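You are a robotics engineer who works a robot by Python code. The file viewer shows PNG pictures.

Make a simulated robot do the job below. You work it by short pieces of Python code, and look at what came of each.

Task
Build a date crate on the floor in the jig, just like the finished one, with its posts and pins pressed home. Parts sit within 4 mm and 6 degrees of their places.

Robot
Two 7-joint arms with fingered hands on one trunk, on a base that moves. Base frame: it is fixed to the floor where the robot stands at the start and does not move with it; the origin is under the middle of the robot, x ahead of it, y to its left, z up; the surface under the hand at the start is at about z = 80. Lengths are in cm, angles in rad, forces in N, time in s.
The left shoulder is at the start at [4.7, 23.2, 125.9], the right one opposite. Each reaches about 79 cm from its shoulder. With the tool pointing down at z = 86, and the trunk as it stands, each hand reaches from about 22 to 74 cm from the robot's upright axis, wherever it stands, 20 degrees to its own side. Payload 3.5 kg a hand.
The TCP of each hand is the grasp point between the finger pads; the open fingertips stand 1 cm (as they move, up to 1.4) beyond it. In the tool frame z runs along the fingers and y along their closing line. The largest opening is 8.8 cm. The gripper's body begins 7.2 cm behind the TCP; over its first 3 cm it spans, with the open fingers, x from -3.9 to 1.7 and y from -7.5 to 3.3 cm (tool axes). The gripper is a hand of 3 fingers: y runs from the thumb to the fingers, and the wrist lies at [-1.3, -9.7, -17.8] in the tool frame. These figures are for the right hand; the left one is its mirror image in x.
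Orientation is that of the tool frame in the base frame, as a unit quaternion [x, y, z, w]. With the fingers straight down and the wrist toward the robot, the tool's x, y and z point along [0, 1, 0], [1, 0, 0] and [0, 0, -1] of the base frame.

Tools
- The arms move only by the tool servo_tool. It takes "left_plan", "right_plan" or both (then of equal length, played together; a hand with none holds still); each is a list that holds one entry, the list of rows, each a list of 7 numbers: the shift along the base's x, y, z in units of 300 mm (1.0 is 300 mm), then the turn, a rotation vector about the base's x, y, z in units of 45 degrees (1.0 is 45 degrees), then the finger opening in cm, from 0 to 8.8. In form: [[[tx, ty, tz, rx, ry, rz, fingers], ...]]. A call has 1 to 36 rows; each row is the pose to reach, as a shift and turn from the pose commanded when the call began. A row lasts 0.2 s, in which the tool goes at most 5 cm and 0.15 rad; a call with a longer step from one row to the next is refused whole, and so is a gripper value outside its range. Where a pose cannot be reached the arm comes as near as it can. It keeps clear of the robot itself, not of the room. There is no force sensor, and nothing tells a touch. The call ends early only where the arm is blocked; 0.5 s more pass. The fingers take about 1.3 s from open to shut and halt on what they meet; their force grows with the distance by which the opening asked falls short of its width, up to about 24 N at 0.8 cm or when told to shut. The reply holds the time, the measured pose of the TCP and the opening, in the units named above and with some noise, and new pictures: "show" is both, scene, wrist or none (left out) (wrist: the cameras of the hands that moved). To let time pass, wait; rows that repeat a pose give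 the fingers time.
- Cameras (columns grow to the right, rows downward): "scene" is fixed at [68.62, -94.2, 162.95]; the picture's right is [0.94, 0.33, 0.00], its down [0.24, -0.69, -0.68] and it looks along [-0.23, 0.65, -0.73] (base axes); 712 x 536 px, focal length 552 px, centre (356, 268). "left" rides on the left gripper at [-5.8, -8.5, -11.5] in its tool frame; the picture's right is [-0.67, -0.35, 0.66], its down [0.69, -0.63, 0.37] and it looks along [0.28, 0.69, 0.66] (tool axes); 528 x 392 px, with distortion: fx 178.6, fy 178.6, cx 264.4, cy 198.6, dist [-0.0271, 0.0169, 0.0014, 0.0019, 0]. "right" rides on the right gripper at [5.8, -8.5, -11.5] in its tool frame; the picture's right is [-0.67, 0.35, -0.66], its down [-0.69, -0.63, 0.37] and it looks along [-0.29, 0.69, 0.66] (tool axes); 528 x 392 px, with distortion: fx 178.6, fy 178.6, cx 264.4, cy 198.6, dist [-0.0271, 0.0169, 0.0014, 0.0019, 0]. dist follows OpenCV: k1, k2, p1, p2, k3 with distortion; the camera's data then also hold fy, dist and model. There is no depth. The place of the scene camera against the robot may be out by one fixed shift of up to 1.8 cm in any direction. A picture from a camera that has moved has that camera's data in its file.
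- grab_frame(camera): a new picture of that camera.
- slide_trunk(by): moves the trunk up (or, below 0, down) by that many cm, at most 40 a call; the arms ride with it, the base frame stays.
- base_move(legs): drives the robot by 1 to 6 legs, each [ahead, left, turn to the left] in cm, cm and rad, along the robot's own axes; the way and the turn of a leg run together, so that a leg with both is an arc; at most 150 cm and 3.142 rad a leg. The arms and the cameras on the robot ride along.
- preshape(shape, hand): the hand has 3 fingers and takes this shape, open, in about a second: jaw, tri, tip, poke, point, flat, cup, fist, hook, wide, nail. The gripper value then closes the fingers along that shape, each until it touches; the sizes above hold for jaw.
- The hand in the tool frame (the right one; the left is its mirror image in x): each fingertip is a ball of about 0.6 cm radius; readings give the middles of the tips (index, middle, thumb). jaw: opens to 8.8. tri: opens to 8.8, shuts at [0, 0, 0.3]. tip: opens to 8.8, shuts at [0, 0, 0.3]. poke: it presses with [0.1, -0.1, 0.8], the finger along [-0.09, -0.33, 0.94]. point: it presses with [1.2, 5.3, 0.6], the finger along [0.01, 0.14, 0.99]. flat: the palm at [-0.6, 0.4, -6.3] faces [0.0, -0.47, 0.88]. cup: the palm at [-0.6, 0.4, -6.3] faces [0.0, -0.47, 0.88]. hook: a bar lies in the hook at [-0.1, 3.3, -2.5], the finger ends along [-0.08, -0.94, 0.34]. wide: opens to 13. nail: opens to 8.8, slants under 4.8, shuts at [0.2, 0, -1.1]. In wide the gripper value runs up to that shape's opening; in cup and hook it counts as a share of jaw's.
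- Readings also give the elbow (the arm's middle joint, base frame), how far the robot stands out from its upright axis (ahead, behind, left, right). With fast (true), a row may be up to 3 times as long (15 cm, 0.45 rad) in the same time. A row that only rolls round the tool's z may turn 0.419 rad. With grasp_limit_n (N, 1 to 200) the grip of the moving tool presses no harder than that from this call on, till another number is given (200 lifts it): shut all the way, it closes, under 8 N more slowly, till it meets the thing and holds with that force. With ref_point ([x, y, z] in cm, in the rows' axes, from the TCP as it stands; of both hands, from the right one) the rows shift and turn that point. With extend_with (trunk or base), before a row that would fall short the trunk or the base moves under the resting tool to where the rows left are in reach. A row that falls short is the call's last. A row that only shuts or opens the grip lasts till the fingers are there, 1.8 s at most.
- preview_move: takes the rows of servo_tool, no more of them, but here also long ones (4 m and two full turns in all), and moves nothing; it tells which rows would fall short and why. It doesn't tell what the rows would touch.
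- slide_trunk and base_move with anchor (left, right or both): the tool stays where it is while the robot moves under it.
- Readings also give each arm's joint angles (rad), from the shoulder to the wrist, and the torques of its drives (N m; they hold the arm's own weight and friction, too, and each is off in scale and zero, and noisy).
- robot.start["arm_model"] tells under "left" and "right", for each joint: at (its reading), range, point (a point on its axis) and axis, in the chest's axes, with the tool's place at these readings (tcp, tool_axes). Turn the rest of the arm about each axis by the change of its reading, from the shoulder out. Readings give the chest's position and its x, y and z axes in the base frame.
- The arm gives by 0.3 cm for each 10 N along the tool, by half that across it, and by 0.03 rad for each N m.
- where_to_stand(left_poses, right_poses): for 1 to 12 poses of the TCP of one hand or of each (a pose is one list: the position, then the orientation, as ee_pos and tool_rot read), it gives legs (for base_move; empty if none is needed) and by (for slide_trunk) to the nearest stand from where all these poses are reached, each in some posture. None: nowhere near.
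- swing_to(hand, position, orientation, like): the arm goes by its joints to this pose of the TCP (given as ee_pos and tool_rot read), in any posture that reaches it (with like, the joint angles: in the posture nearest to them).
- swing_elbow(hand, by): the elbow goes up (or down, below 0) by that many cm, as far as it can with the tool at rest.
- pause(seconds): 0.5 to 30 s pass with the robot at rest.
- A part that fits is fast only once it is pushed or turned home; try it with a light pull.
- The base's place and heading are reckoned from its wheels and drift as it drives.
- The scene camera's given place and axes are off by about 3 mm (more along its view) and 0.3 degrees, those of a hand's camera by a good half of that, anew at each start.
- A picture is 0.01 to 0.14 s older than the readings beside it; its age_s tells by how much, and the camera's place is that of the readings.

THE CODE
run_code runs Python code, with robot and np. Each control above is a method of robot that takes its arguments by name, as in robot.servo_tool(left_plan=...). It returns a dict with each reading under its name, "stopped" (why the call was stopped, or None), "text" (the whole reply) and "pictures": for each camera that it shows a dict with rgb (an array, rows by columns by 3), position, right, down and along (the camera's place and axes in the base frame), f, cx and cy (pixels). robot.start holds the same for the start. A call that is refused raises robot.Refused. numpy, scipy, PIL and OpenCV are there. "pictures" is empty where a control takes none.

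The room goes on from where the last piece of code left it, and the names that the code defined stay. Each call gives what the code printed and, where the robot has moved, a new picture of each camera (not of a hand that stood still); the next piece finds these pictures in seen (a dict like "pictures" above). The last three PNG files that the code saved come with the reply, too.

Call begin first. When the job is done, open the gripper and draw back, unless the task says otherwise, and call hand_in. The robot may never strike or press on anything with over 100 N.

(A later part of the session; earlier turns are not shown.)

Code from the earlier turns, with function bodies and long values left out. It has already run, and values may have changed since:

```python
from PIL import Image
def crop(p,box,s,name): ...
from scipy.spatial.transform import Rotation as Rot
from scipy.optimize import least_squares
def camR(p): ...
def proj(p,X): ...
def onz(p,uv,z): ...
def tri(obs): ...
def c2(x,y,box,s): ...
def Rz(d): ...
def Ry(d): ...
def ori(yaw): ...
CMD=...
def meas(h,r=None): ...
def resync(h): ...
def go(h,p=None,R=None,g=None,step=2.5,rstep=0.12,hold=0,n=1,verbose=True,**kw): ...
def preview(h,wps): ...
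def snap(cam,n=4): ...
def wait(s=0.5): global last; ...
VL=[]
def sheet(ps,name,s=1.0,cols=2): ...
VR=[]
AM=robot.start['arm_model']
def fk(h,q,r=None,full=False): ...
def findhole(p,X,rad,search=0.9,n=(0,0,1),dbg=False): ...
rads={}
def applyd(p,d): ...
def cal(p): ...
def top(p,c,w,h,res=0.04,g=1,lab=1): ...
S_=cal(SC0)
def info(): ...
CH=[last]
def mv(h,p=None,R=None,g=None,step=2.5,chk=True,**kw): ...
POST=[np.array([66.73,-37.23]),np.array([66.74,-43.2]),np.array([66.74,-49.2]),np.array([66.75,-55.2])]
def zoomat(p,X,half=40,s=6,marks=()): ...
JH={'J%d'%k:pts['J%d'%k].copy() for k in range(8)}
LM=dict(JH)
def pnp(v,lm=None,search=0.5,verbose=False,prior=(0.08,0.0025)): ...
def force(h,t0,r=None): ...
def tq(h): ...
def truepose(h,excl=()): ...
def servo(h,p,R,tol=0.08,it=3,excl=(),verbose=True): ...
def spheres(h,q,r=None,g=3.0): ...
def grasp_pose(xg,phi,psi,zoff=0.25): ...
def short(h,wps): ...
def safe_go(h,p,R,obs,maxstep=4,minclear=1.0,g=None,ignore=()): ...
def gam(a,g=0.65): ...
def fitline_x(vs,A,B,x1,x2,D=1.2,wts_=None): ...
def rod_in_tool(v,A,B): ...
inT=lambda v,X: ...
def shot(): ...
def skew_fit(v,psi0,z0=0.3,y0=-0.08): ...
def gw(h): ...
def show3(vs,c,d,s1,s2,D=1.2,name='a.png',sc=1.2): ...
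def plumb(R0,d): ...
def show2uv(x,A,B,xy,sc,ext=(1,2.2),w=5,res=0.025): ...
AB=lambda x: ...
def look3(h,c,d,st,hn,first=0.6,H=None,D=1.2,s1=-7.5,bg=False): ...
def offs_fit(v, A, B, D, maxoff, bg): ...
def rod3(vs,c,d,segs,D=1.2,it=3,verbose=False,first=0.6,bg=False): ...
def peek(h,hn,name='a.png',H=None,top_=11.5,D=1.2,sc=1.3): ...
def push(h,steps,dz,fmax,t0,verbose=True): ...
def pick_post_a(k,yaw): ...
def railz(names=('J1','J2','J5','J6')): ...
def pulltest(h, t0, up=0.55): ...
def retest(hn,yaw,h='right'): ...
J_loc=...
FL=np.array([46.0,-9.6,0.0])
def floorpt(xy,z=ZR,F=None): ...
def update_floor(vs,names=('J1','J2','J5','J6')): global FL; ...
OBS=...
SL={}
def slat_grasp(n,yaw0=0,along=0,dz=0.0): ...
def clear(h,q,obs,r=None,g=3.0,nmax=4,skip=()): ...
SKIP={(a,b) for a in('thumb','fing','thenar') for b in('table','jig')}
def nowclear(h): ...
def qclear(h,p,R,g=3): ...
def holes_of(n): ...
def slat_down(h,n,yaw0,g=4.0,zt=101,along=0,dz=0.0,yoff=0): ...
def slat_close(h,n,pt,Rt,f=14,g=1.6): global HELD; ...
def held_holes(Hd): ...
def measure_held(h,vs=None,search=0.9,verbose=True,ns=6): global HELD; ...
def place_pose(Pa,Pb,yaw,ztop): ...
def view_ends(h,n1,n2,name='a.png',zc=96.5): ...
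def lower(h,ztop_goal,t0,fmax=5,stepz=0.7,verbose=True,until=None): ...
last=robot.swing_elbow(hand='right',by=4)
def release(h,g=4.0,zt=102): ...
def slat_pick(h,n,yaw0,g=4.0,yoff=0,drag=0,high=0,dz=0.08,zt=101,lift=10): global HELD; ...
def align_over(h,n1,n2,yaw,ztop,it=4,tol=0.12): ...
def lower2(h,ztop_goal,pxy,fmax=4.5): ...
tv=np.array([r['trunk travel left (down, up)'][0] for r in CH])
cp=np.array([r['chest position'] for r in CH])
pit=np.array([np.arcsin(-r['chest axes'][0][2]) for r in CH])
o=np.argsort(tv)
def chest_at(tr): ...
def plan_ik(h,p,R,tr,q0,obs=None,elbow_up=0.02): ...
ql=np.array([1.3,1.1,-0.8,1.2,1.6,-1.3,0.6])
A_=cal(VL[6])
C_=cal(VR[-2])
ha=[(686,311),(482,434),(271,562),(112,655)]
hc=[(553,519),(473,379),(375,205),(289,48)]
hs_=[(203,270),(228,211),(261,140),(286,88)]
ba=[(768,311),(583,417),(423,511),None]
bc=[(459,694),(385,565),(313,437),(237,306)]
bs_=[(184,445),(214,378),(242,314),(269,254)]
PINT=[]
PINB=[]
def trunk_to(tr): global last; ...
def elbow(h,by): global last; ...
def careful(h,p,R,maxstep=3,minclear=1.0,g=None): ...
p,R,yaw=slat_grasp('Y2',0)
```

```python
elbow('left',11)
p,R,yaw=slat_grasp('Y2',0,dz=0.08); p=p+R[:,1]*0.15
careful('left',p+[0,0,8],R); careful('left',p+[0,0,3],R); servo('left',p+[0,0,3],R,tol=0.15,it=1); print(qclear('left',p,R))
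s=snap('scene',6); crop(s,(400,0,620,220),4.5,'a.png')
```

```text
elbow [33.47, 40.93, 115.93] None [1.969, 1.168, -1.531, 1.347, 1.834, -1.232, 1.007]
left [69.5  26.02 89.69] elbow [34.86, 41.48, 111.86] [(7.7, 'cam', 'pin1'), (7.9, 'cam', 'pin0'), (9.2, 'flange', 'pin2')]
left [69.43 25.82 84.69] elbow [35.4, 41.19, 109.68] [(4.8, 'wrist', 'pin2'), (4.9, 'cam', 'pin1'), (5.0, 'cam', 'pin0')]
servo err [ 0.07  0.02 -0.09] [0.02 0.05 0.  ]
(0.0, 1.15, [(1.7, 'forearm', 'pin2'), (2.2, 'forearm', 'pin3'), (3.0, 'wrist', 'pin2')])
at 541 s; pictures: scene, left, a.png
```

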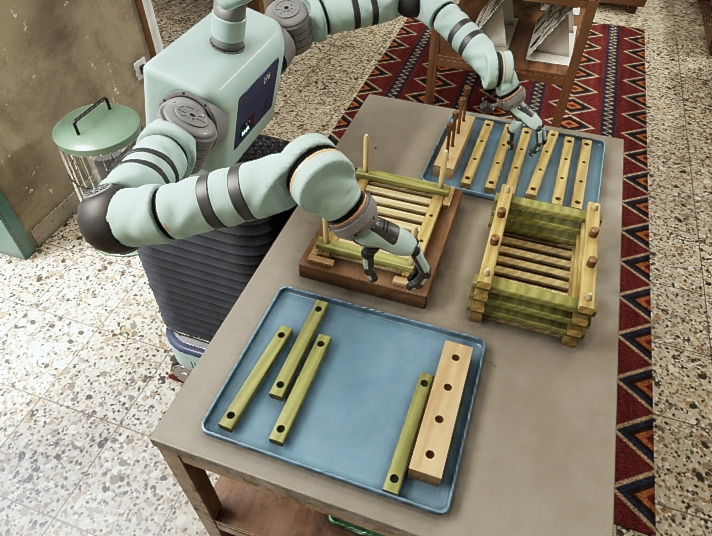

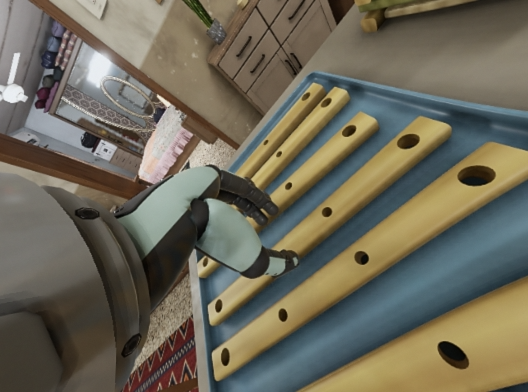

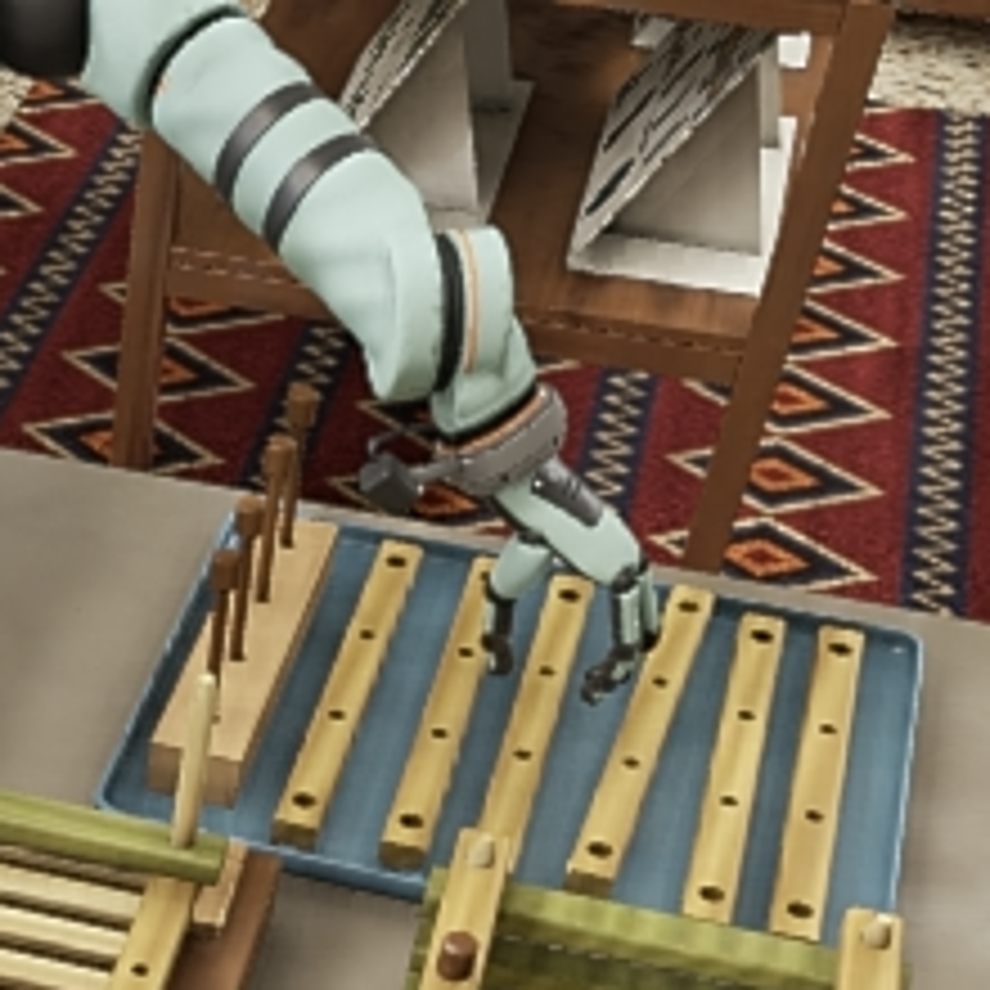

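```python
def ik_near(h,p,R,q0=None):
    q0=np.array(last[h+'_joint angles']) if q0 is None else q0; rg=np.array(AM[h]['range'])
    def f(q):
        pp,RR=fk(h,q); return np.r_[pp-p,30*Rot.from_matrix(RR@R.T).as_rotvec(),0.3*(q-q0)]
    s_=least_squares(f,np.clip(q0,rg[:,0]+1e-3,rg[:,1]-1e-3),bounds=(rg[:,0],rg[:,1])); q=s_.x
    return q,np.linalg.norm(s_.fun[:6]),np.min(np.minimum(q-rg[:,0],rg[:,1]-q))
def qclear(h,p,R,g=3):
    q,e,m=ik_near(h,np.array(p,float),R)
    return round(float(e),1),round(float(m),2),clear(h,q,OBS,g=g,nmax=3,skip=SKIP)
print(qclear('left',p,R))
def finish_pick(h,n,p,R,lift=18):
    global HELD
    go(h,CMD[h]['p']+[0,0,-3],step=0.8,hold=1,verbose=False); pt,Rt=servo(h,p,R,tol=0.14,it=2,excl=holes_of(n)); print(nowclear(h))
    slat_close(h,n,pt,Rt)
    for k in 'ab': HELD[k][1]=0.0
    go(h,CMD[h]['p']+[0,0,3],step=0.8,verbose=False); go(h,CMD[h]['p']+[0,0,lift-3],step=2,verbose=False)
    return measure_held(h)
pt,Rt,vs=finish_pick('left','Y2',p,R)
```

```text
(0.0, 0.95, [(3.0, 'wrist', 'pin2'), (3.2, 'forearm', 'pin2'), (3.8, 'wrist', 'pin1')])
servo err [-0.04  0.1  -0.2 ] [0.03 0.22 0.22]
[(2.3, 'wrist', 'pin2'), (2.6, 'forearm', 'pin2'), (3.3, 'wrist', 'pin1')]
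(2.01, [[-0.74, 1.61, 0.3], [0.81, 1.45, 0.24], [-0.08, -1.61, 0.18]])
seen [('left', 0), ('left', 1), ('left', 3), ('scene', 1), ('scene', 2), ('scene', 3)] res 0.7 a [11.9  -0.21 -0.5 ] b [-12.03   0.16  -0.47] 2.03
at 549 s; pictures: scene, left
```

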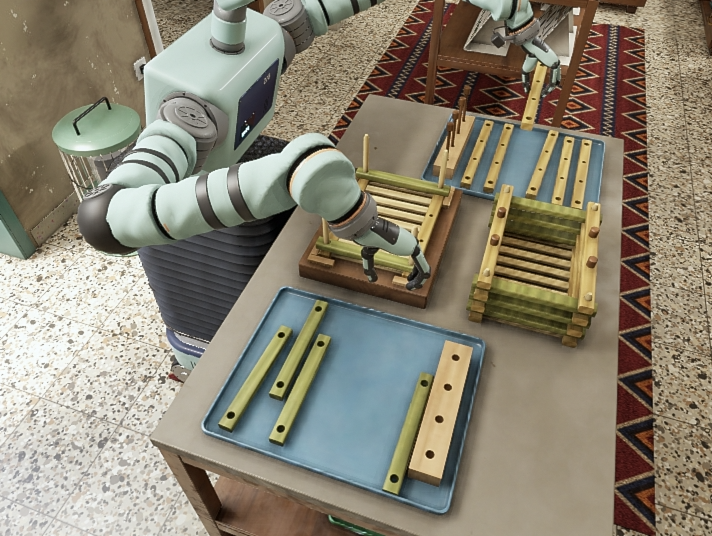

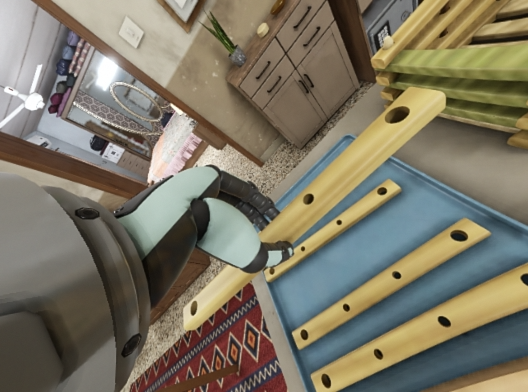

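```python
def normheld():
    L=24.0 if HELD['n'][0]=='Y' else 17.0; c=(HELD['a']+HELD['b'])/2; u=HELD['a']-c; u/=np.linalg.norm(u); HELD['a']=c+u*L/2; HELD['b']=c-u*L/2
normheld()
def slat_close(h,n,pt,Rt,f=14,g=1.6):
    global HELD
    a,b=SL[n]; HELD=dict(n=n,a=Rt.T@(a-pt),b=Rt.T@(b-pt)); normheld()
    go(h,g=2.9,n=2,grasp_limit_n=f,verbose=False); go(h,g=g,verbose=False); print(gw(h))
    for k in holes_of(n): LM.pop(k)
p,R,Pa,Pb=place_pose(JH['J4'],JH['J7'],0,98.8); resync('left')
mv('left',[66,20,103],step=3,verbose=False); mv('left',p+[0,0,4],R,step=3,verbose=False); mv('left',p,R,step=1.2,verbose=False); print(nowclear('left'),last['left_joint angles'],last['left_elbow'])
print(preview('left',[dict(p=p+[0,0,-10.2])]).split('\n')[0],qclear('left',p+[0,0,-10],R))
e,dp,p=align_over('left','J4','J7',0,98.7)
view_ends('left','J4','J7',name='b.png')
```

```text
[(9.7, 'fing', 'sample'), (10.5, 'fing', 'J4'), (10.5, 'fing', 'J7')] [2.346, 0.471, -1.67, 1.513, 1.881, -1.471, 2.004] [37.28, 18.81, 121.81]
every row is in reach (0.0, 0.77, [(6.4, 'fing', 'sample'), (7.1, 'body', 'J4'), (7.2, 'body', 'jig')])
seen [('left', 0), ('left', 1), ('left', 3), ('scene', 1), ('scene', 2), ('scene', 3)] res 0.3 a [12.02 -0.21 -0.4 ] b [-11.97   0.24  -0.32] 1.98
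  ea [-0.04 -0.07 -0.01] eb [-0.12 -0.07 -0.05] tries 3
at 556 s; pictures: scene, left, b.png
```

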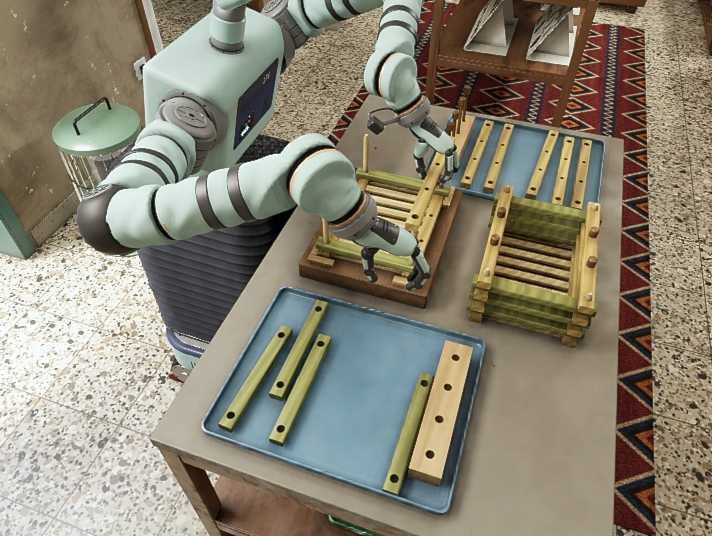

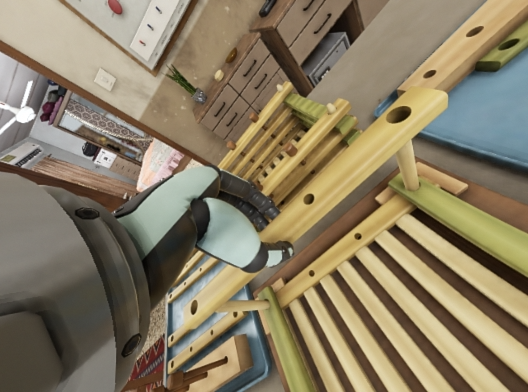

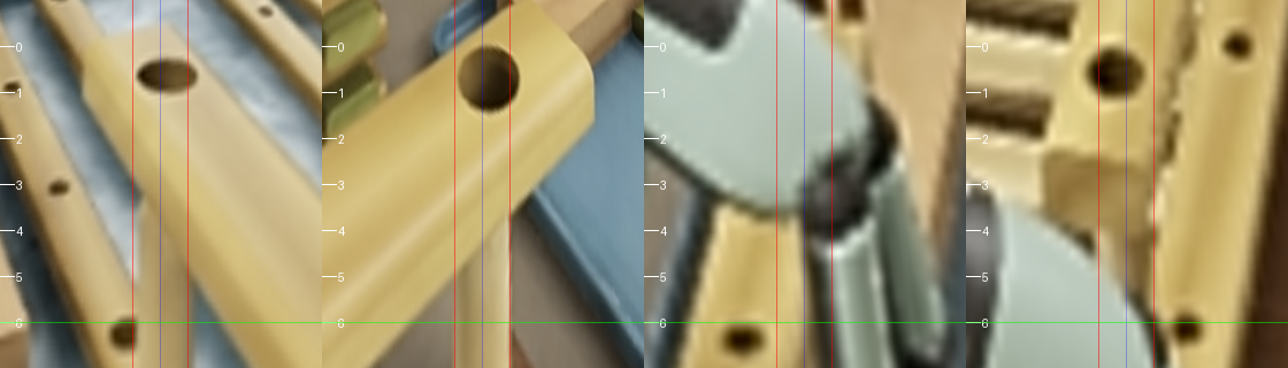

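```python
go('left',CMD['left']['p']+[0.05,0.03,0],verbose=False)
res=lower2('left',88.95,p-dp)
if res=='seated': release('left',zt=103)
s=snap('scene',8); v=snap('left'); crop(s,(290,120,480,310),5,'a.png')
```

```text
seated 98.03:-0.5 97.50:-0.8 96.93:-1.4 96.42:-0.4 95.98:-1.0 94.73:-1.5 93.59:-0.5 92.41:-1.9 91.06:-2.2 89.93:-2.1 89.00:-2.6 88.93:0.1 88.71:2.7 88.66:5.7 F [ 2.95 -2.71  5.68]
left at [ 54.67  -9.54 103.12] err [ 0.25 -0.01  0.12] rot err deg [ 0.2  -0.22 -0.34] grip 3.92 t 573.1
at 573 s; pictures: scene, left, a.png
```

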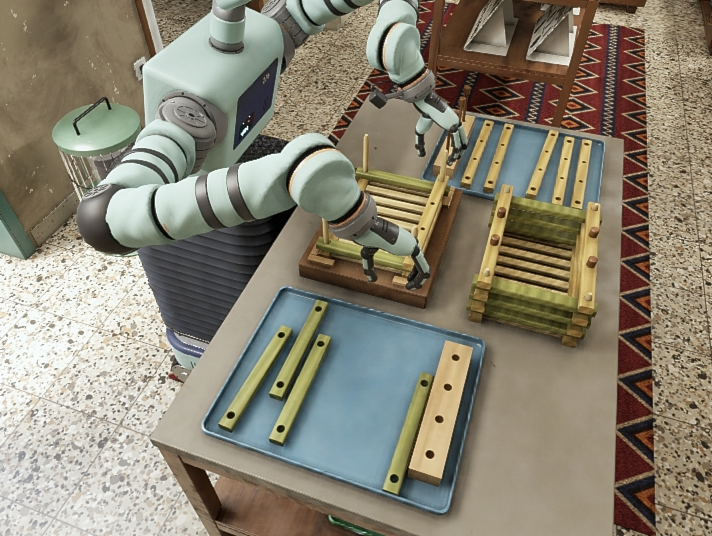

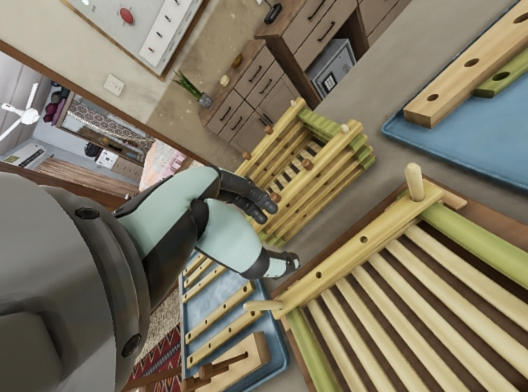

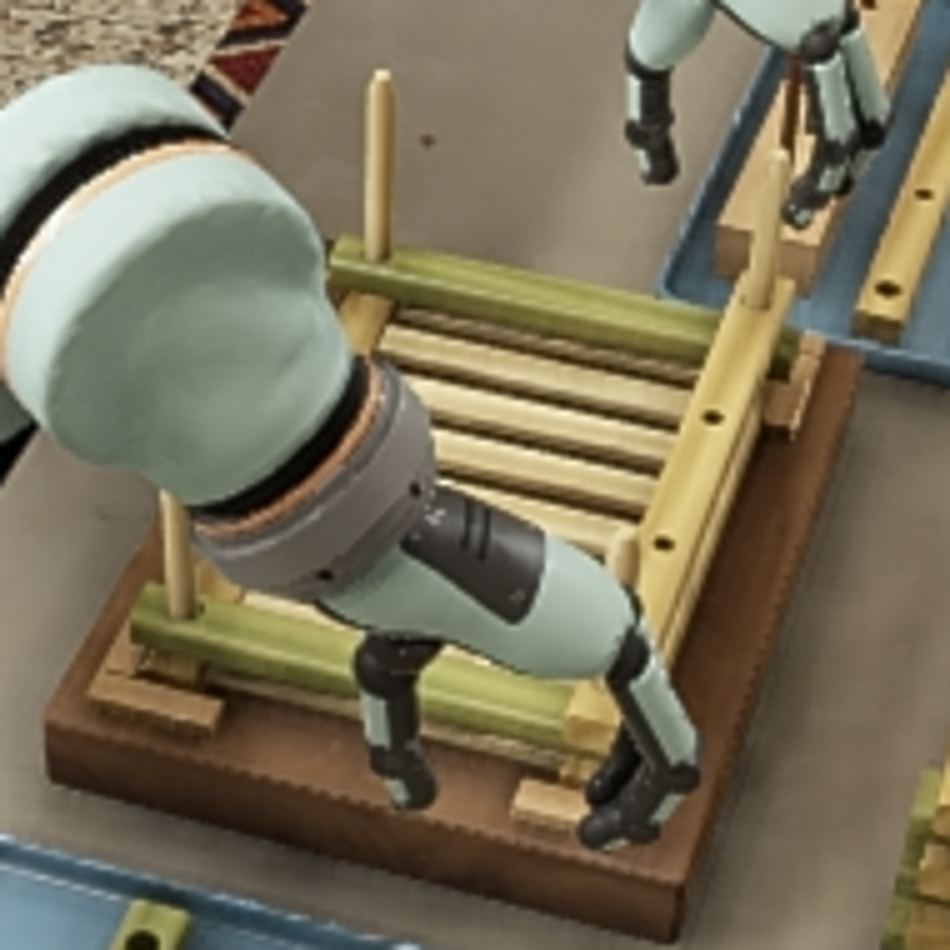

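```python
mv('right',[57,-54,97],ori(0),verbose=False); wait(0.5)
s=snap('scene',10); v=snap('left',5); vr=snap('right',5)
LM.pop('J5'); LM.pop('J6')
ql_=pnp(v,verbose=True)[2]; qr_=pnp(vr,verbose=True)[2]
def locate(X0,rad,vq,search=0.7,zfix=None):
    ob=[]
    for x,q in vq:
        d=findhole(cal(x),X0,rad,search=search)
        if d: ob.append((q,d['uv']))
    if zfix is not None and ob: return np.mean([onz(q,uv,zfix) for q,uv in ob],0),len(ob)
    if len(ob)>=2: X,e=tri(ob); return X,np.abs(e).max()
    return None,len(ob)
vq=[(s,cal(s)),(v,ql_),(vr,qr_)]
for k in range(4):
    X,e=locate(np.array([*POST[k],83.8]),0.66,vq); print('B',k,X,e)
    if X is not None and abs(X[2]-83.8)<0.2: LM['B%d'%k]=X; rads['B%d'%k]=0.66
for n in('J5','J6'):
    print(n,locate(floorpt(J_loc[n],88.95),0.42,vq),floorpt(J_loc[n],88.95))
for n in('J1','J2'): print(n,locate(JH[n],0.42,vq),JH[n])
```

```text
pnp ['G5a', 'Y0a', 'Y0b', 'Y0c', 'Y0d', 'Y1a', 'Y1b', 'Y1c', 'Y1d', 'Y3a', 'Y3b', 'Y3c', 'Y4a', 'Y4b', 'Y5a', 'Y5b'] res 0.6599999999999999 dp [0.06 0.03 0.04] dR [ 0.03  0.04 -0.04]
pnp ['G5a'] res 0.024 dp [-0.04  0.09 -0.02] dR [0.09 0.05 0.06]
B 0 [ 66.75 -37.2   83.76] 0.1
B 1 [ 66.77 -43.2   83.74] 0.1
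B 2 [ 66.76 -49.17  83.72] 0.0
B 3 [ 66.77 -55.18  83.71] 0.0
J5 (array([54.51, -5.69, 89.03]), np.float64(0.1)) [54.58 -5.72 88.95]
J6 (array([ 54.52, -13.66,  89.01]), np.float64(0.2)) [ 54.58 -13.72  88.95]
J1 (None, 1) [37.58 -5.72 85.75]
J2 (None, 1) [ 37.58 -13.72  85.75]
at 576 s; pictures: scene, right
```

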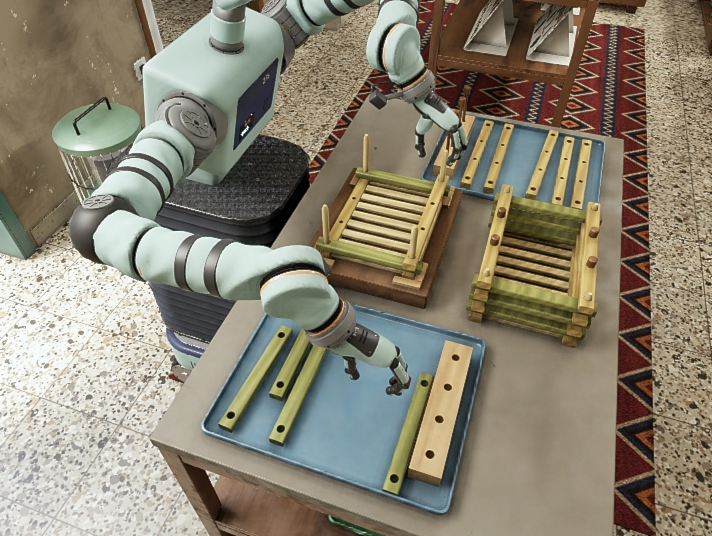

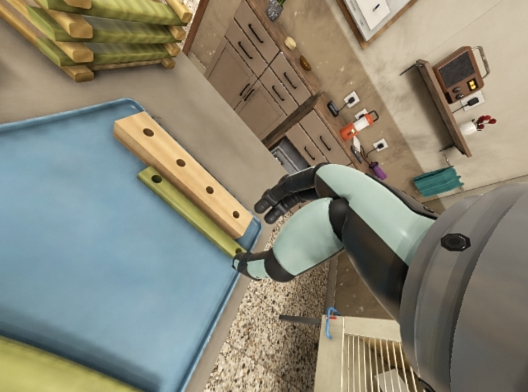

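```python
def remeasure(n,vs,search=0.9):
    a,b=SL[n]; z=(a[2]+b[2])/2; L=24.0 if n[0]=='Y' else 17.0
    fr=[(0,'a',.62),(1/3,'b',.42),(2/3,'c',.42),(1,'d',.62)] if n[0]=='Y' else [(0,'a',.62),(1,'b',.62)]
    ob=[]
    for x in vs:
        q=cal(x) if x['cam']=='scene' else pnp(x,{k:P_ for k,P_ in LM.items() if not k.startswith(n)})[2]
        for t,_,r_ in fr:
            X0=a+(b-a)*t; d=findhole(cal(x),X0,r_,search=search)
            if d: ob.append((t,onz(q,d['uv'],X0[2])))
    if len(set(t for t,_ in ob))<2: print(n,'not seen'); return
    c0=(a+b)/2; th0=np.arctan2(*(b-a)[1::-1])
    P_=lambda u,t: u[:2]+(t-.5)*L*np.array([np.cos(u[2]),np.sin(u[2])])
    s_=least_squares(lambda u:np.concatenate([P_(u,t)-X[:2] for t,X in ob]),[c0[0],c0[1],th0],loss='soft_l1',f_scale=0.1); u=s_.x
    an,bn=np.r_[P_(u,0),a[2]],np.r_[P_(u,1),b[2]]; print(n,'moved',(an-a)[:2],(bn-b)[:2],'n',len(ob),'res',np.abs(s_.fun).max().round(2)); SL[n]=(an,bn)
    for t,k,_ in fr: LM[n+k]=an+(bn-an)*t
mv('left',[66,22,104],ori(0),g=3.6,step=3.5,verbose=False); trunk_to(-8)
s=snap('scene',8); v=snap('left',4)
for n in('Y1','Y3','Y0','Y4','Y5'): remeasure(n,[s,v])
def approach_left(n,yoff=0.0,tilt=0,elb=111):
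    p,R,yaw=slat_grasp(n,0,dz=0.08); p=p+R[:,1]*yoff
    if tilt: c=p+R@[0,0,0.28]; R=Rot.from_rotvec(R[:,0]*np.radians(-tilt)).as_matrix()@R; p=c-R@[0,0,0.28]
    careful('left',p+[0,0,18],R)
    if last['left_elbow'][2]<elb-1: elbow('left',float(elb-last['left_elbow'][2]))
    careful('left',p+[0,0,3],R,maxstep=4); servo('left',p+[0,0,3],R,tol=0.15,it=1,excl=holes_of(n)); c=qclear('left',p,R); print(c); assert c[2][0][0]>1.0
    return p,R
p,R=approach_left('Y3',yoff=-0.15)
pt,Rt,vs=finish_pick('left','Y3',p,R)
```

```text
trunk [-8.0, 37.5] [8.1, -0.15, 99.19]
Y1 moved [-0.2   0.04] [-0.23 -0.02] n 8 res 0.05
Y3 moved [-0.06  0.03] [-0.03 -0.03] n 6 res 0.05
Y0 moved [-0.05  0.04] [-0.04 -0.01] n 8 res 0.06
Y4 moved [-0.07  0.06] [-0.06 -0.02] n 7 res 0.03
Y5 moved [0.   0.06] [ 0.02 -0.04] n 8 res 0.09
left [74.8  27.02 99.46] elbow [38.56, 38.01, 109.58] [(14.5, 'forearm', 'pin3'), (15.1, 'forearm', 'pin2'), (16.1, 'upperarm', 'pin3')]
elbow [38.05, 37.85, 110.2] None [2.157, 1.1, -1.487, 1.033, 2.035, -1.365, 0.737]
left [75.02 27.11 84.47] elbow [38.51, 40.06, 104.98] [(5.1, 'forearm', 'pin3'), (5.7, 'forearm', 'pin2'), (8.4, 'body', 'table')]
servo err [-0.18 -0.12  0.05] [ 0.12  0.09 -0.09]
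(0.0, 0.99, [(3.2, 'forearm', 'pin3'), (3.9, 'forearm', 'pin2'), (5.9, 'body', 'table')])
servo err [-0.1   0.13  0.07] [-0.28 -0.17  0.52]
[(3.0, 'forearm', 'pin3'), (3.7, 'forearm', 'pin2'), (5.7, 'body', 'table')]
(1.88, [[-0.79, 1.58, 0.25], [0.78, 1.57, 0.28], [0.03, -1.66, 0.31]])
seen [('left', 0), ('left', 1), ('left', 3), ('scene', 1), ('scene', 2), ('scene', 3)] res 0.51 a [11.89 -0.25 -0.32] b [-12.1    0.04   0.36] 1.95
at 598 s; pictures: scene, left
```

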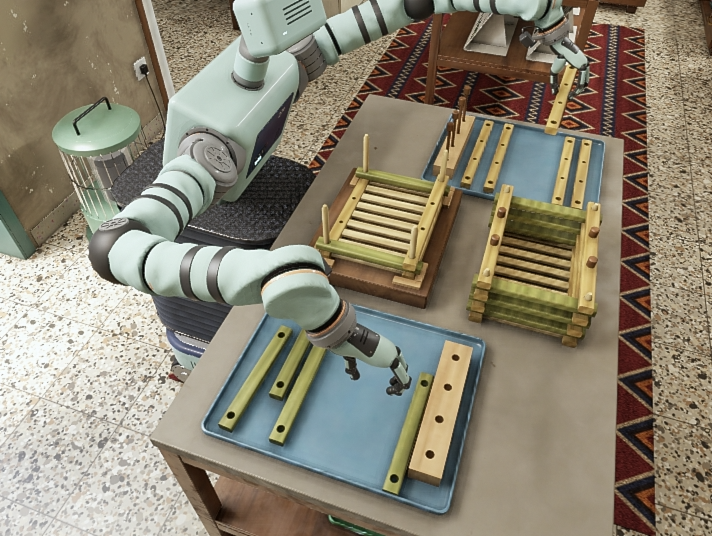

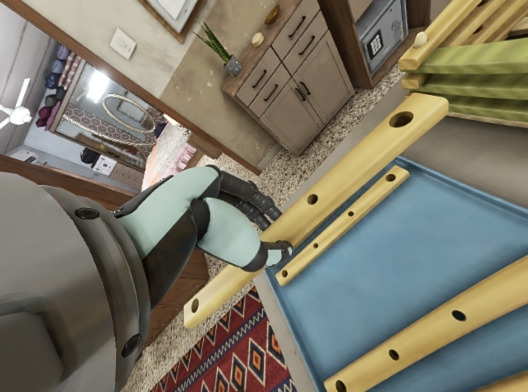

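```python
def set_down(h,xy,yaw=0,ztop=82.2):
    u=Rz(yaw)@np.array([0,1.,0]); c=np.array([xy[0],xy[1],0]); p,R,Pa,Pb=place_pose(c+u*12,c-u*12,yaw,ztop); resync(h)
    careful(h,p+[0,0,1.2],R,maxstep=5,minclear=0.3); t0=tq(h)
    for k in range(8):
        go(h,CMD[h]['p']+[0,0,-0.3],step=0.3,verbose=False); F=force(h,t0)
        if F[2]>2.5: break
    pt,Rt,_=truepose(h); a,b=pt+Rt@HELD['a'],pt+Rt@HELD['b']; print('set down',a,b,F); a[2]=b[2]=ztop; SL[HELD['n']]=(a,b)
    go(h,CMD[h]['p']+[0,0,0.1],verbose=False); go(h,g=3.7,n=3,verbose=False); go(h,CMD[h]['p']+[0,0,4],step=1,verbose=False)
    remeasure(HELD['n'],[snap('scene',6),snap(h,4)])
set_down('left',(73,26.3))
p,R,yaw=slat_grasp('Y3',0,dz=-0.15); resync('left'); careful('left',p+[0,0,3],R); servo('left',p+[0,0,3],R,tol=0.15,it=1,excl=holes_of('Y3'))
pt,Rt,vs=finish_pick('left','Y3',p,R,lift=6)
go('left',hold=15,verbose=False); pt,Rt,vs=measure_held('left')
```

```text
left [73.12 26.27 83.4 ] elbow [37.59, 41.0, 105.5] [(4.5, 'forearm', 'pin2'), (4.5, 'forearm', 'pin3'), (6.2, 'wrist', 'pin2')]
set down [72.9  38.29 82.21] [72.94 14.29 82.11] [-0.43  0.78  7.5 ]
Y3 moved [-0.14 -0.04] [ 0.18 -0.04] n 7 res 0.06
left [72.84 26.23 84.53] elbow [37.71, 40.93, 106.88] [(5.6, 'forearm', 'pin2'), (5.8, 'forearm', 'pin3'), (6.9, 'wrist', 'pin2')]
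servo err [-0.08  0.19  0.01] [-0.27 -0.25 -0.09]
servo err [ 0.1  -0.11  0.09] [-0.   -0.4   0.24]
[(3.0, 'forearm', 'pin2'), (3.3, 'forearm', 'pin3'), (5.2, 'wrist', 'pin2')]
(2.12, [[-0.62, 1.58, 0.34], [0.7, 1.6, 0.32], [-0.03, -1.5, 0.17]])
seen [('left', 0), ('left', 1), ('left', 3), ('scene', 1), ('scene', 2), ('scene', 3)] res 0.29 a [12.12  0.02 -0.97] b [-11.88   0.19  -0.7 ] 2.05
seen [('left', 0), ('left', 1), ('left', 3), ('scene', 1), ('scene', 2), ('scene', 3)] res 0.27 a [12.16  0.4  -0.96] b [-11.83  -0.21  -0.69] 2.06
at 622 s; pictures: scene, left
```

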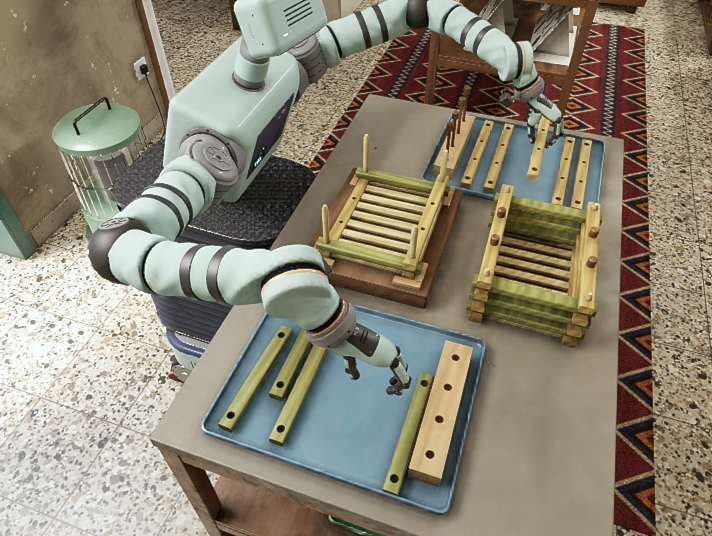

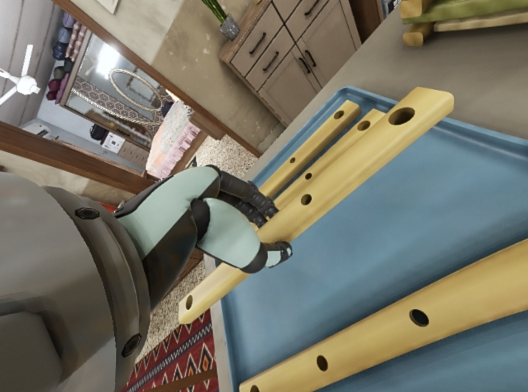

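```python
go('left',g=1.6,grasp_limit_n=200,hold=3,verbose=False)
for k in range(4):
    pt,Rt,vs=measure_held('left'); go('left',CMD['left']['p']+[0,0,0.5],n=5,hold=5,verbose=False)
print(gw('left'))
```

```text
seen [('left', 0), ('left', 1), ('left', 3), ('scene', 1), ('scene', 2), ('scene', 3)] res 0.29 a [12.15  0.32 -0.96] b [-11.84  -0.14  -0.7 ] 2.06
seen [('left', 0), ('left', 1), ('left', 3), ('scene', 1), ('scene', 2), ('scene', 3)] res 0.28 a [12.09 -0.1  -0.82] b [-11.91   0.17  -0.55] 2.05
seen [('left', 0), ('left', 1), ('left', 3), ('scene', 1), ('scene', 2), ('scene', 3)] res 0.29 a [12.09 -0.01 -0.87] b [-11.91   0.2   -0.6 ] 2.05
seen [('left', 0), ('left', 1), ('left', 3), ('scene', 1), ('scene', 2), ('scene', 3)] res 0.37 a [12.11  0.23 -0.99] b [-11.88  -0.28  -0.69] 2.03
(2.06, [[-0.77, 1.6, 0.38], [0.71, 1.61, 0.29], [-0.04, -1.59, 0.21]])
at 632 s; pictures: scene, left
```

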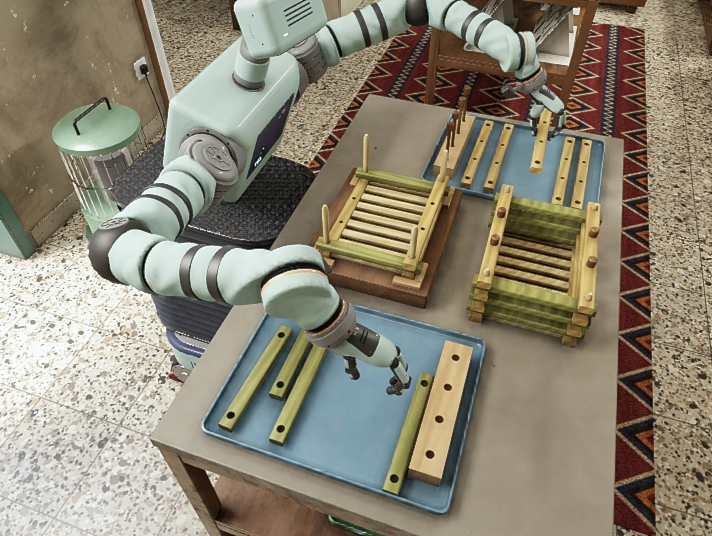

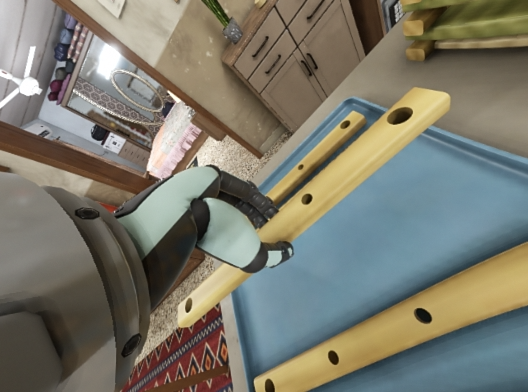

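```python
def align_over(h,n1,n2,yaw,ztop,it=4,tol=0.14):
    for k in range(it):
        pt,Rt,vs=measure_held(h,search=0.7,verbose=(k==0),ns=4)
        p,R,Pa,Pb=place_pose(JH[n1],JH[n2],yaw,ztop); ea=pt+Rt@HELD['a']-[*Pa[:2],ztop]; eb=pt+Rt@HELD['b']-[*Pb[:2],ztop]
        ok=max(np.linalg.norm(ea[:2]),np.linalg.norm(eb[:2]))<tol and abs(ea[2]-eb[2])<0.3
        if ok or k==it-1: break
        gn=0.85 if k==0 else 0.6; dR=Rot.from_rotvec(Rot.from_matrix(R@Rt.T).as_rotvec()*gn).as_matrix()
        go(h,CMD[h]['p']+(p-pt)*gn,dR@CMD[h]['R'],step=0.5,hold=1,verbose=False)
    print('  ea',ea,'eb',eb,'tries',k); return max(np.linalg.norm(ea[:2]),np.linalg.norm(eb[:2])),pt-meas(h)[0],p
resync('left'); mv('left',[72,26,102],step=2.5,verbose=False); mv('left',[60,18,104],step=3,verbose=False); trunk_to(-26)
p,R,Pa,Pb=place_pose(JH['J0'],JH['J3'],0,98.8)
print(preview('left',[dict(p=p+[0,0,4],R=R),dict(p=p+[0,0,-10.2])]).split('\n')[0])
mv('left',p+[0,0,4],R,step=3,verbose=False); mv('left',p,R,step=1.2,verbose=False); print(nowclear('left'),last['left_joint angles'],last['left_elbow'])
print(preview('left',[dict(p=p+[0,0,-10.2])]).split('\n')[0],qclear('left',p+[0,0,-10],R))
e,dp,p=align_over('left','J0','J3',0,98.7)
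view_ends('left','J0','J3',name='b.png')
```

```text
trunk [-26.0, 19.4] [0.45, -0.08, 118.75]
every row is in reach
[(10.3, 'fing', 'J0'), (10.6, 'fing', 'J3'), (10.8, 'body', 'J0')] [2.152, 0.257, -1.805, 1.909, 1.635, -1.445, 2.662] [32.51, 14.39, 132.74]
every row is in reach (0.0, 0.23, [(6.9, 'body', 'jig'), (7.1, 'cam', 'J3'), (7.3, 'body', 'J0')])
seen [('left', 0), ('left', 1), ('left', 3), ('scene', 1), ('scene', 3)] res 0.32 a [12.15  0.01 -0.59] b [-11.85  -0.2   -0.76] 1.94
  ea [-0.1  -0.07 -0.11] eb [ 0.06 -0.07 -0.01] tries 1
at 643 s; pictures: scene, left, b.png
```

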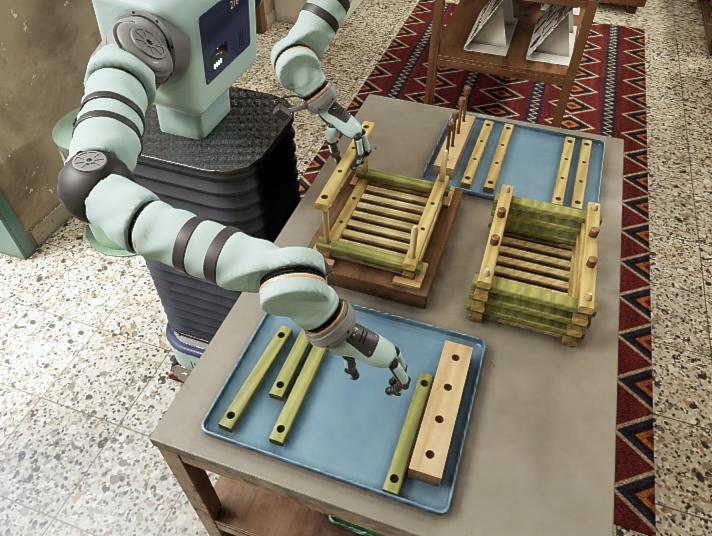

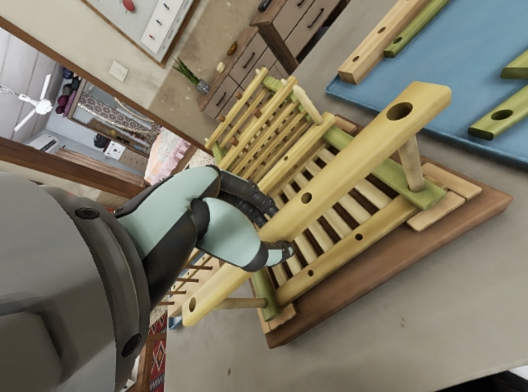

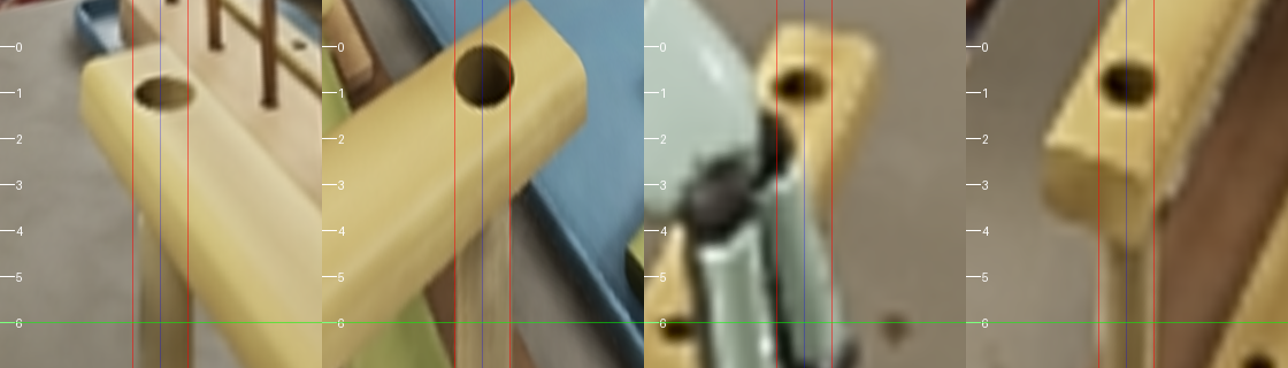

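```python
res=lower2('left',88.95,p-dp)
if res=='seated':
    release('left',zt=103); LM.pop('J1'); LM.pop('J2')
    mv('left',[44,2,108],ori(-20),step=3,verbose=False); wait(0.5)
    s=snap('scene',8); v=snap('left',4); vq=[(s,cal(s)),(v,pnp(v,verbose=True)[2])]
    for n in('J1','J2','J5','J6'): print(n,locate(floorpt(J_loc[n],88.95),0.42,vq),floorpt(J_loc[n],88.95))
    crop(s,(290,120,480,310),5,'a.png')
```

```text
seated 97.92:1.0 97.37:2.5 96.96:3.1 96.54:1.2 95.95:1.2 94.64:-0.1 93.45:1.3 92.40:2.3 91.08:-0.3 89.96:2.3 88.98:0.3 88.83:5.7 F [0.43 3.   5.74]
left at [ 37.66 -10.   103.11] err [ 0.17 -0.22  0.11] rot err deg [-0.19  0.01 -0.13] grip 3.84 t 659.2
pnp ['G1a', 'G2a', 'G5a', 'G5b', 'Y1a', 'Y1b', 'Y1c', 'Y4b', 'Y5a', 'B0', 'B1', 'B2', 'B3'] res 2.652 dp [0.14 0.03 0.14] dR [ 0.07 -0.07  0.02]
J1 (array([37.46, -5.79, 88.99]), np.float64(0.1)) [37.58 -5.72 88.95]
J2 (array([ 37.49, -13.79,  88.98]), np.float64(0.2)) [ 37.58 -13.72  88.95]
J5 (array([54.45, -5.69, 89.  ]), np.float64(0.1)) [54.58 -5.72 88.95]
J6 (array([ 54.5 , -13.67,  88.98]), np.float64(0.1)) [ 54.58 -13.72  88.95]
at 661 s; pictures: scene, left, a.png
```

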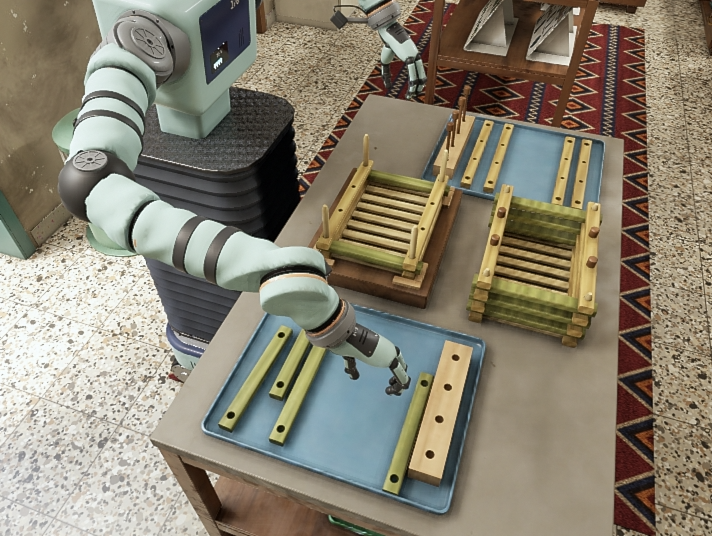

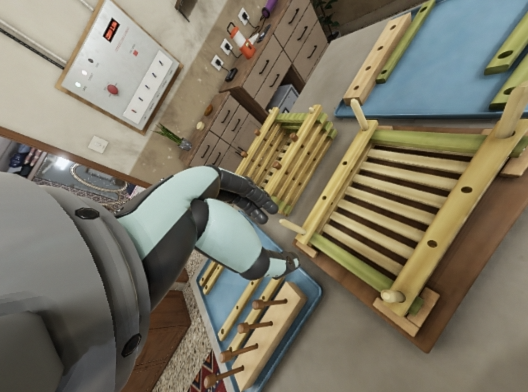

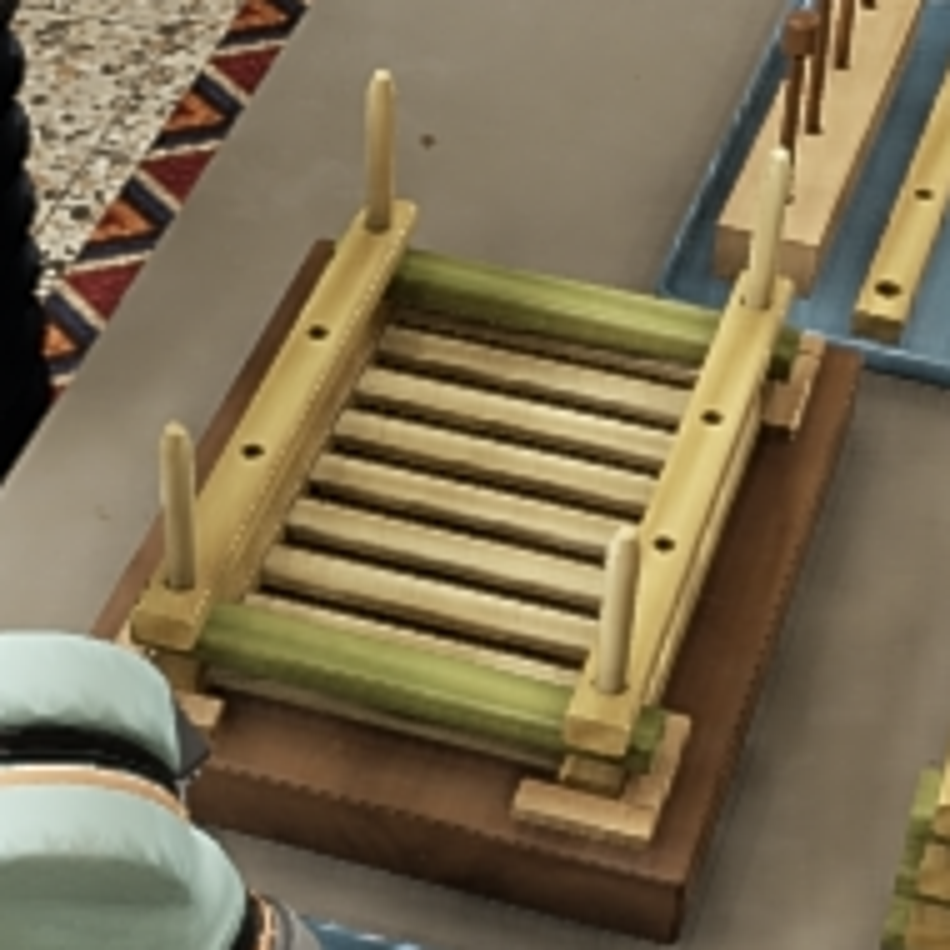

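```python
def pnp(v,lm=None,search=0.5,verbose=False,prior=(0.08,0.0025)):
    lm=LM if lm is None else lm
    vc=cal(v); X=[];U=[];N=[]
    for n,P_ in lm.items():
        d=findhole(vc,P_,rads.get(n,0.42),search=search)
        if d:
            dd=d['X']-vc['position']
            if -dd[2]/np.linalg.norm(dd)>0.4 and np.linalg.norm(d['X']-P_)<0.6: X.append(P_);U.append(d['uv']);N.append(n)
    X=np.array(X);U=np.array(U)
    if len(X)==0:
        if verbose: print('no landmarks')
        return v['tcp'],v['R'],vc
    for k in range(4):
        sg=np.maximum(0.12,0.04*vc['f']/np.linalg.norm(X-vc['position'],axis=1))[:,None]
        f=lambda d: np.r_[((proj(applyd(vc,d),X)-U)/sg).ravel(),d[:3]/prior[0],d[3:]/prior[1]]
        s_=least_squares(f,np.zeros(6),loss='soft_l1',f_scale=2); e=np.abs(s_.fun[:-6]).reshape(-1,2).max(1)
        if e.max()<3.5 or len(X)<=2: break
        keep=e<e.max(); X,U,N=X[keep],U[keep],[n for n,b in zip(N,keep) if b]
    q=applyd(vc,s_.x); dR=camR(q).T@camR(vc); p=q['position']+dR@(v['tcp']-vc['position']); R=dR@v['R']
    if verbose: print('pnp',N,'res',e.max().round(1),'dp',p-v['tcp'],'dR',np.degrees(Rot.from_matrix(dR).as_rotvec()))
    return p,R,q
def update_floor2(vs,z,names=('J1','J2','J5','J6')):
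    global FL
    for n in names: LM.pop(n,None)
    vq=[(x,cal(x) if x['cam']=='scene' else pnp(x)[2]) for x in vs]; ob=[]
    for n in names:
        X,e=locate(floorpt(J_loc[n],z),0.42,vq)
        if X is not None and e<0.6 and abs(X[2]-z)<0.3: ob.append((n,X)); LM[n]=X
        print(n,X,e)
    if len(ob)>=3:
        s_=least_squares(lambda F:np.r_[np.concatenate([floorpt(J_loc[n],F=F)[:2]-X[:2] for n,X in ob]),(F-FL)*[0.5,0.5,15]],FL); FL=s_.x
    for n in JH: JH[n]=floorpt(J_loc[n])
    print('floor',FL[:2],round(np.degrees(FL[2]),2))
update_floor2([s,v],88.98)
mv('left',[44,32,112],ori(-20),step=3.5,verbose=False)
def slat_pick(h,n,yaw0,g=3.7,yoff=0,drag=0,high=0,dz=-0.08,zt=96,lift=10):
    global HELD
    pt,Rt=slat_down(h,n,yaw0,g=g,zt=zt,dz=dz+high,yoff=yoff)
    if drag:
        y=Rt[:,1]; go(h,CMD[h]['p']+y*drag,step=0.4,verbose=False); go(h,CMD[h]['p']+[0,0,-high],step=0.3,hold=1,verbose=False); pt,Rt,_=truepose(h,excl=holes_of(n))
    slat_close(h,n,pt,Rt,f=200)
    for k in 'ab': HELD[k][1]=0.0
    go(h,CMD[h]['p']+[0,0,3],step=0.8,verbose=False); go(h,CMD[h]['p']+[0,0,lift-3],step=2,verbose=False)
    return measure_held(h)
pt,Rt,vs=slat_pick('right','G0',0,g=3.5,yoff=-0.15)
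```

```text
J1 [37.47 -5.75 88.96] 0.1
J2 [ 37.49 -13.75  88.95] 0.1
J5 [54.46 -5.66 88.98] 0.0
J6 [ 54.51 -13.64  88.97] 0.0
floor [45.99 -9.7 ] 0.19
servo err [ 0.04  0.11 -0.3 ] [-0.13  0.22 -0.15]
servo err [ 0.09 -0.17  0.33] [-0.18 -0.84  0.12]
[(5.8, 'body', 'table'), (9.6, 'cam', 'table'), (10.3, 'flange', 'table')]
(2.25, [[0.71, 1.55, 0.13], [-0.78, 1.5, 0.16], [0.02, -1.49, 0.05]])
seen [('right', 0), ('right', 1), ('scene', 0), ('scene', 1)] res 0.97 a [ 8.59  0.02 -0.56] b [-8.41  0.3  -0.82] 2.1
at 677 s; pictures: scene, right, left
```

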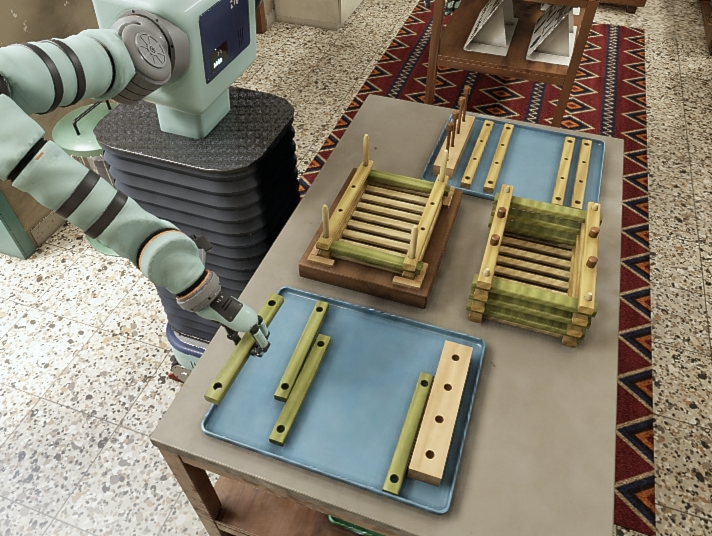

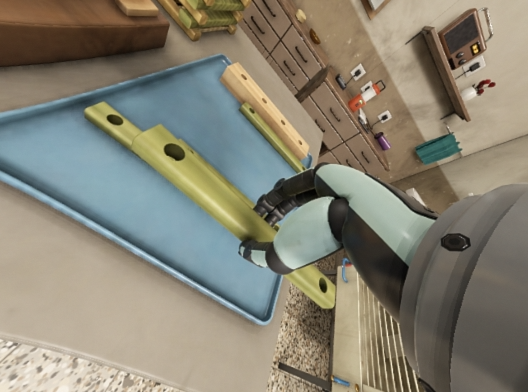

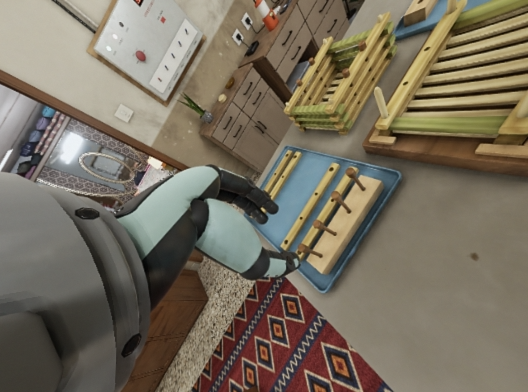

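```python
def slat_wire(v,roll=0,Hd=None):
    Hd=Hd or HELD; a,b=Hd['a'],Hd['b']; u=(a-b)/np.linalg.norm(a-b); w=np.cross([0,0,1.],u); w/=np.linalg.norm(w); n=np.cross(u,w)
    Rr=Rot.from_rotvec(u*np.radians(roll)).as_matrix(); w,n=Rr@w,Rr@n; T=lambda X: v['htcp']+np.asarray(X)@v['hR'].T; out=[]
    for e in(a+u*2,b-u*2):
        out.append(T([e+w*y+n*z for y,z in[(-.8,0),(.8,0),(1.2,.4),(1.2,1.2),(.8,1.6),(-.8,1.6),(-1.2,1.2),(-1.2,.4),(-.8,0)]]))
    for c in(a,b): out.append(T([c+0.66*(np.cos(t)*u+np.sin(t)*w) for t in np.linspace(0,6.3,24)]))
    out.append(T([a+u*2+w*(-.8*np.sign(w[1]))+n*1.6,b-u*2+w*(-.8*np.sign(w[1]))+n*1.6]))
    return out
v=vs[0]
sheet([zoomat(v,v['htcp']+v['hR']@(HELD['a']+[0,0,.5]),50,6,slat_wire(v,r_)) for r_ in(0,15,-15)],'a.png',cols=3)
```

```text
at 677 s; pictures: a.png
```

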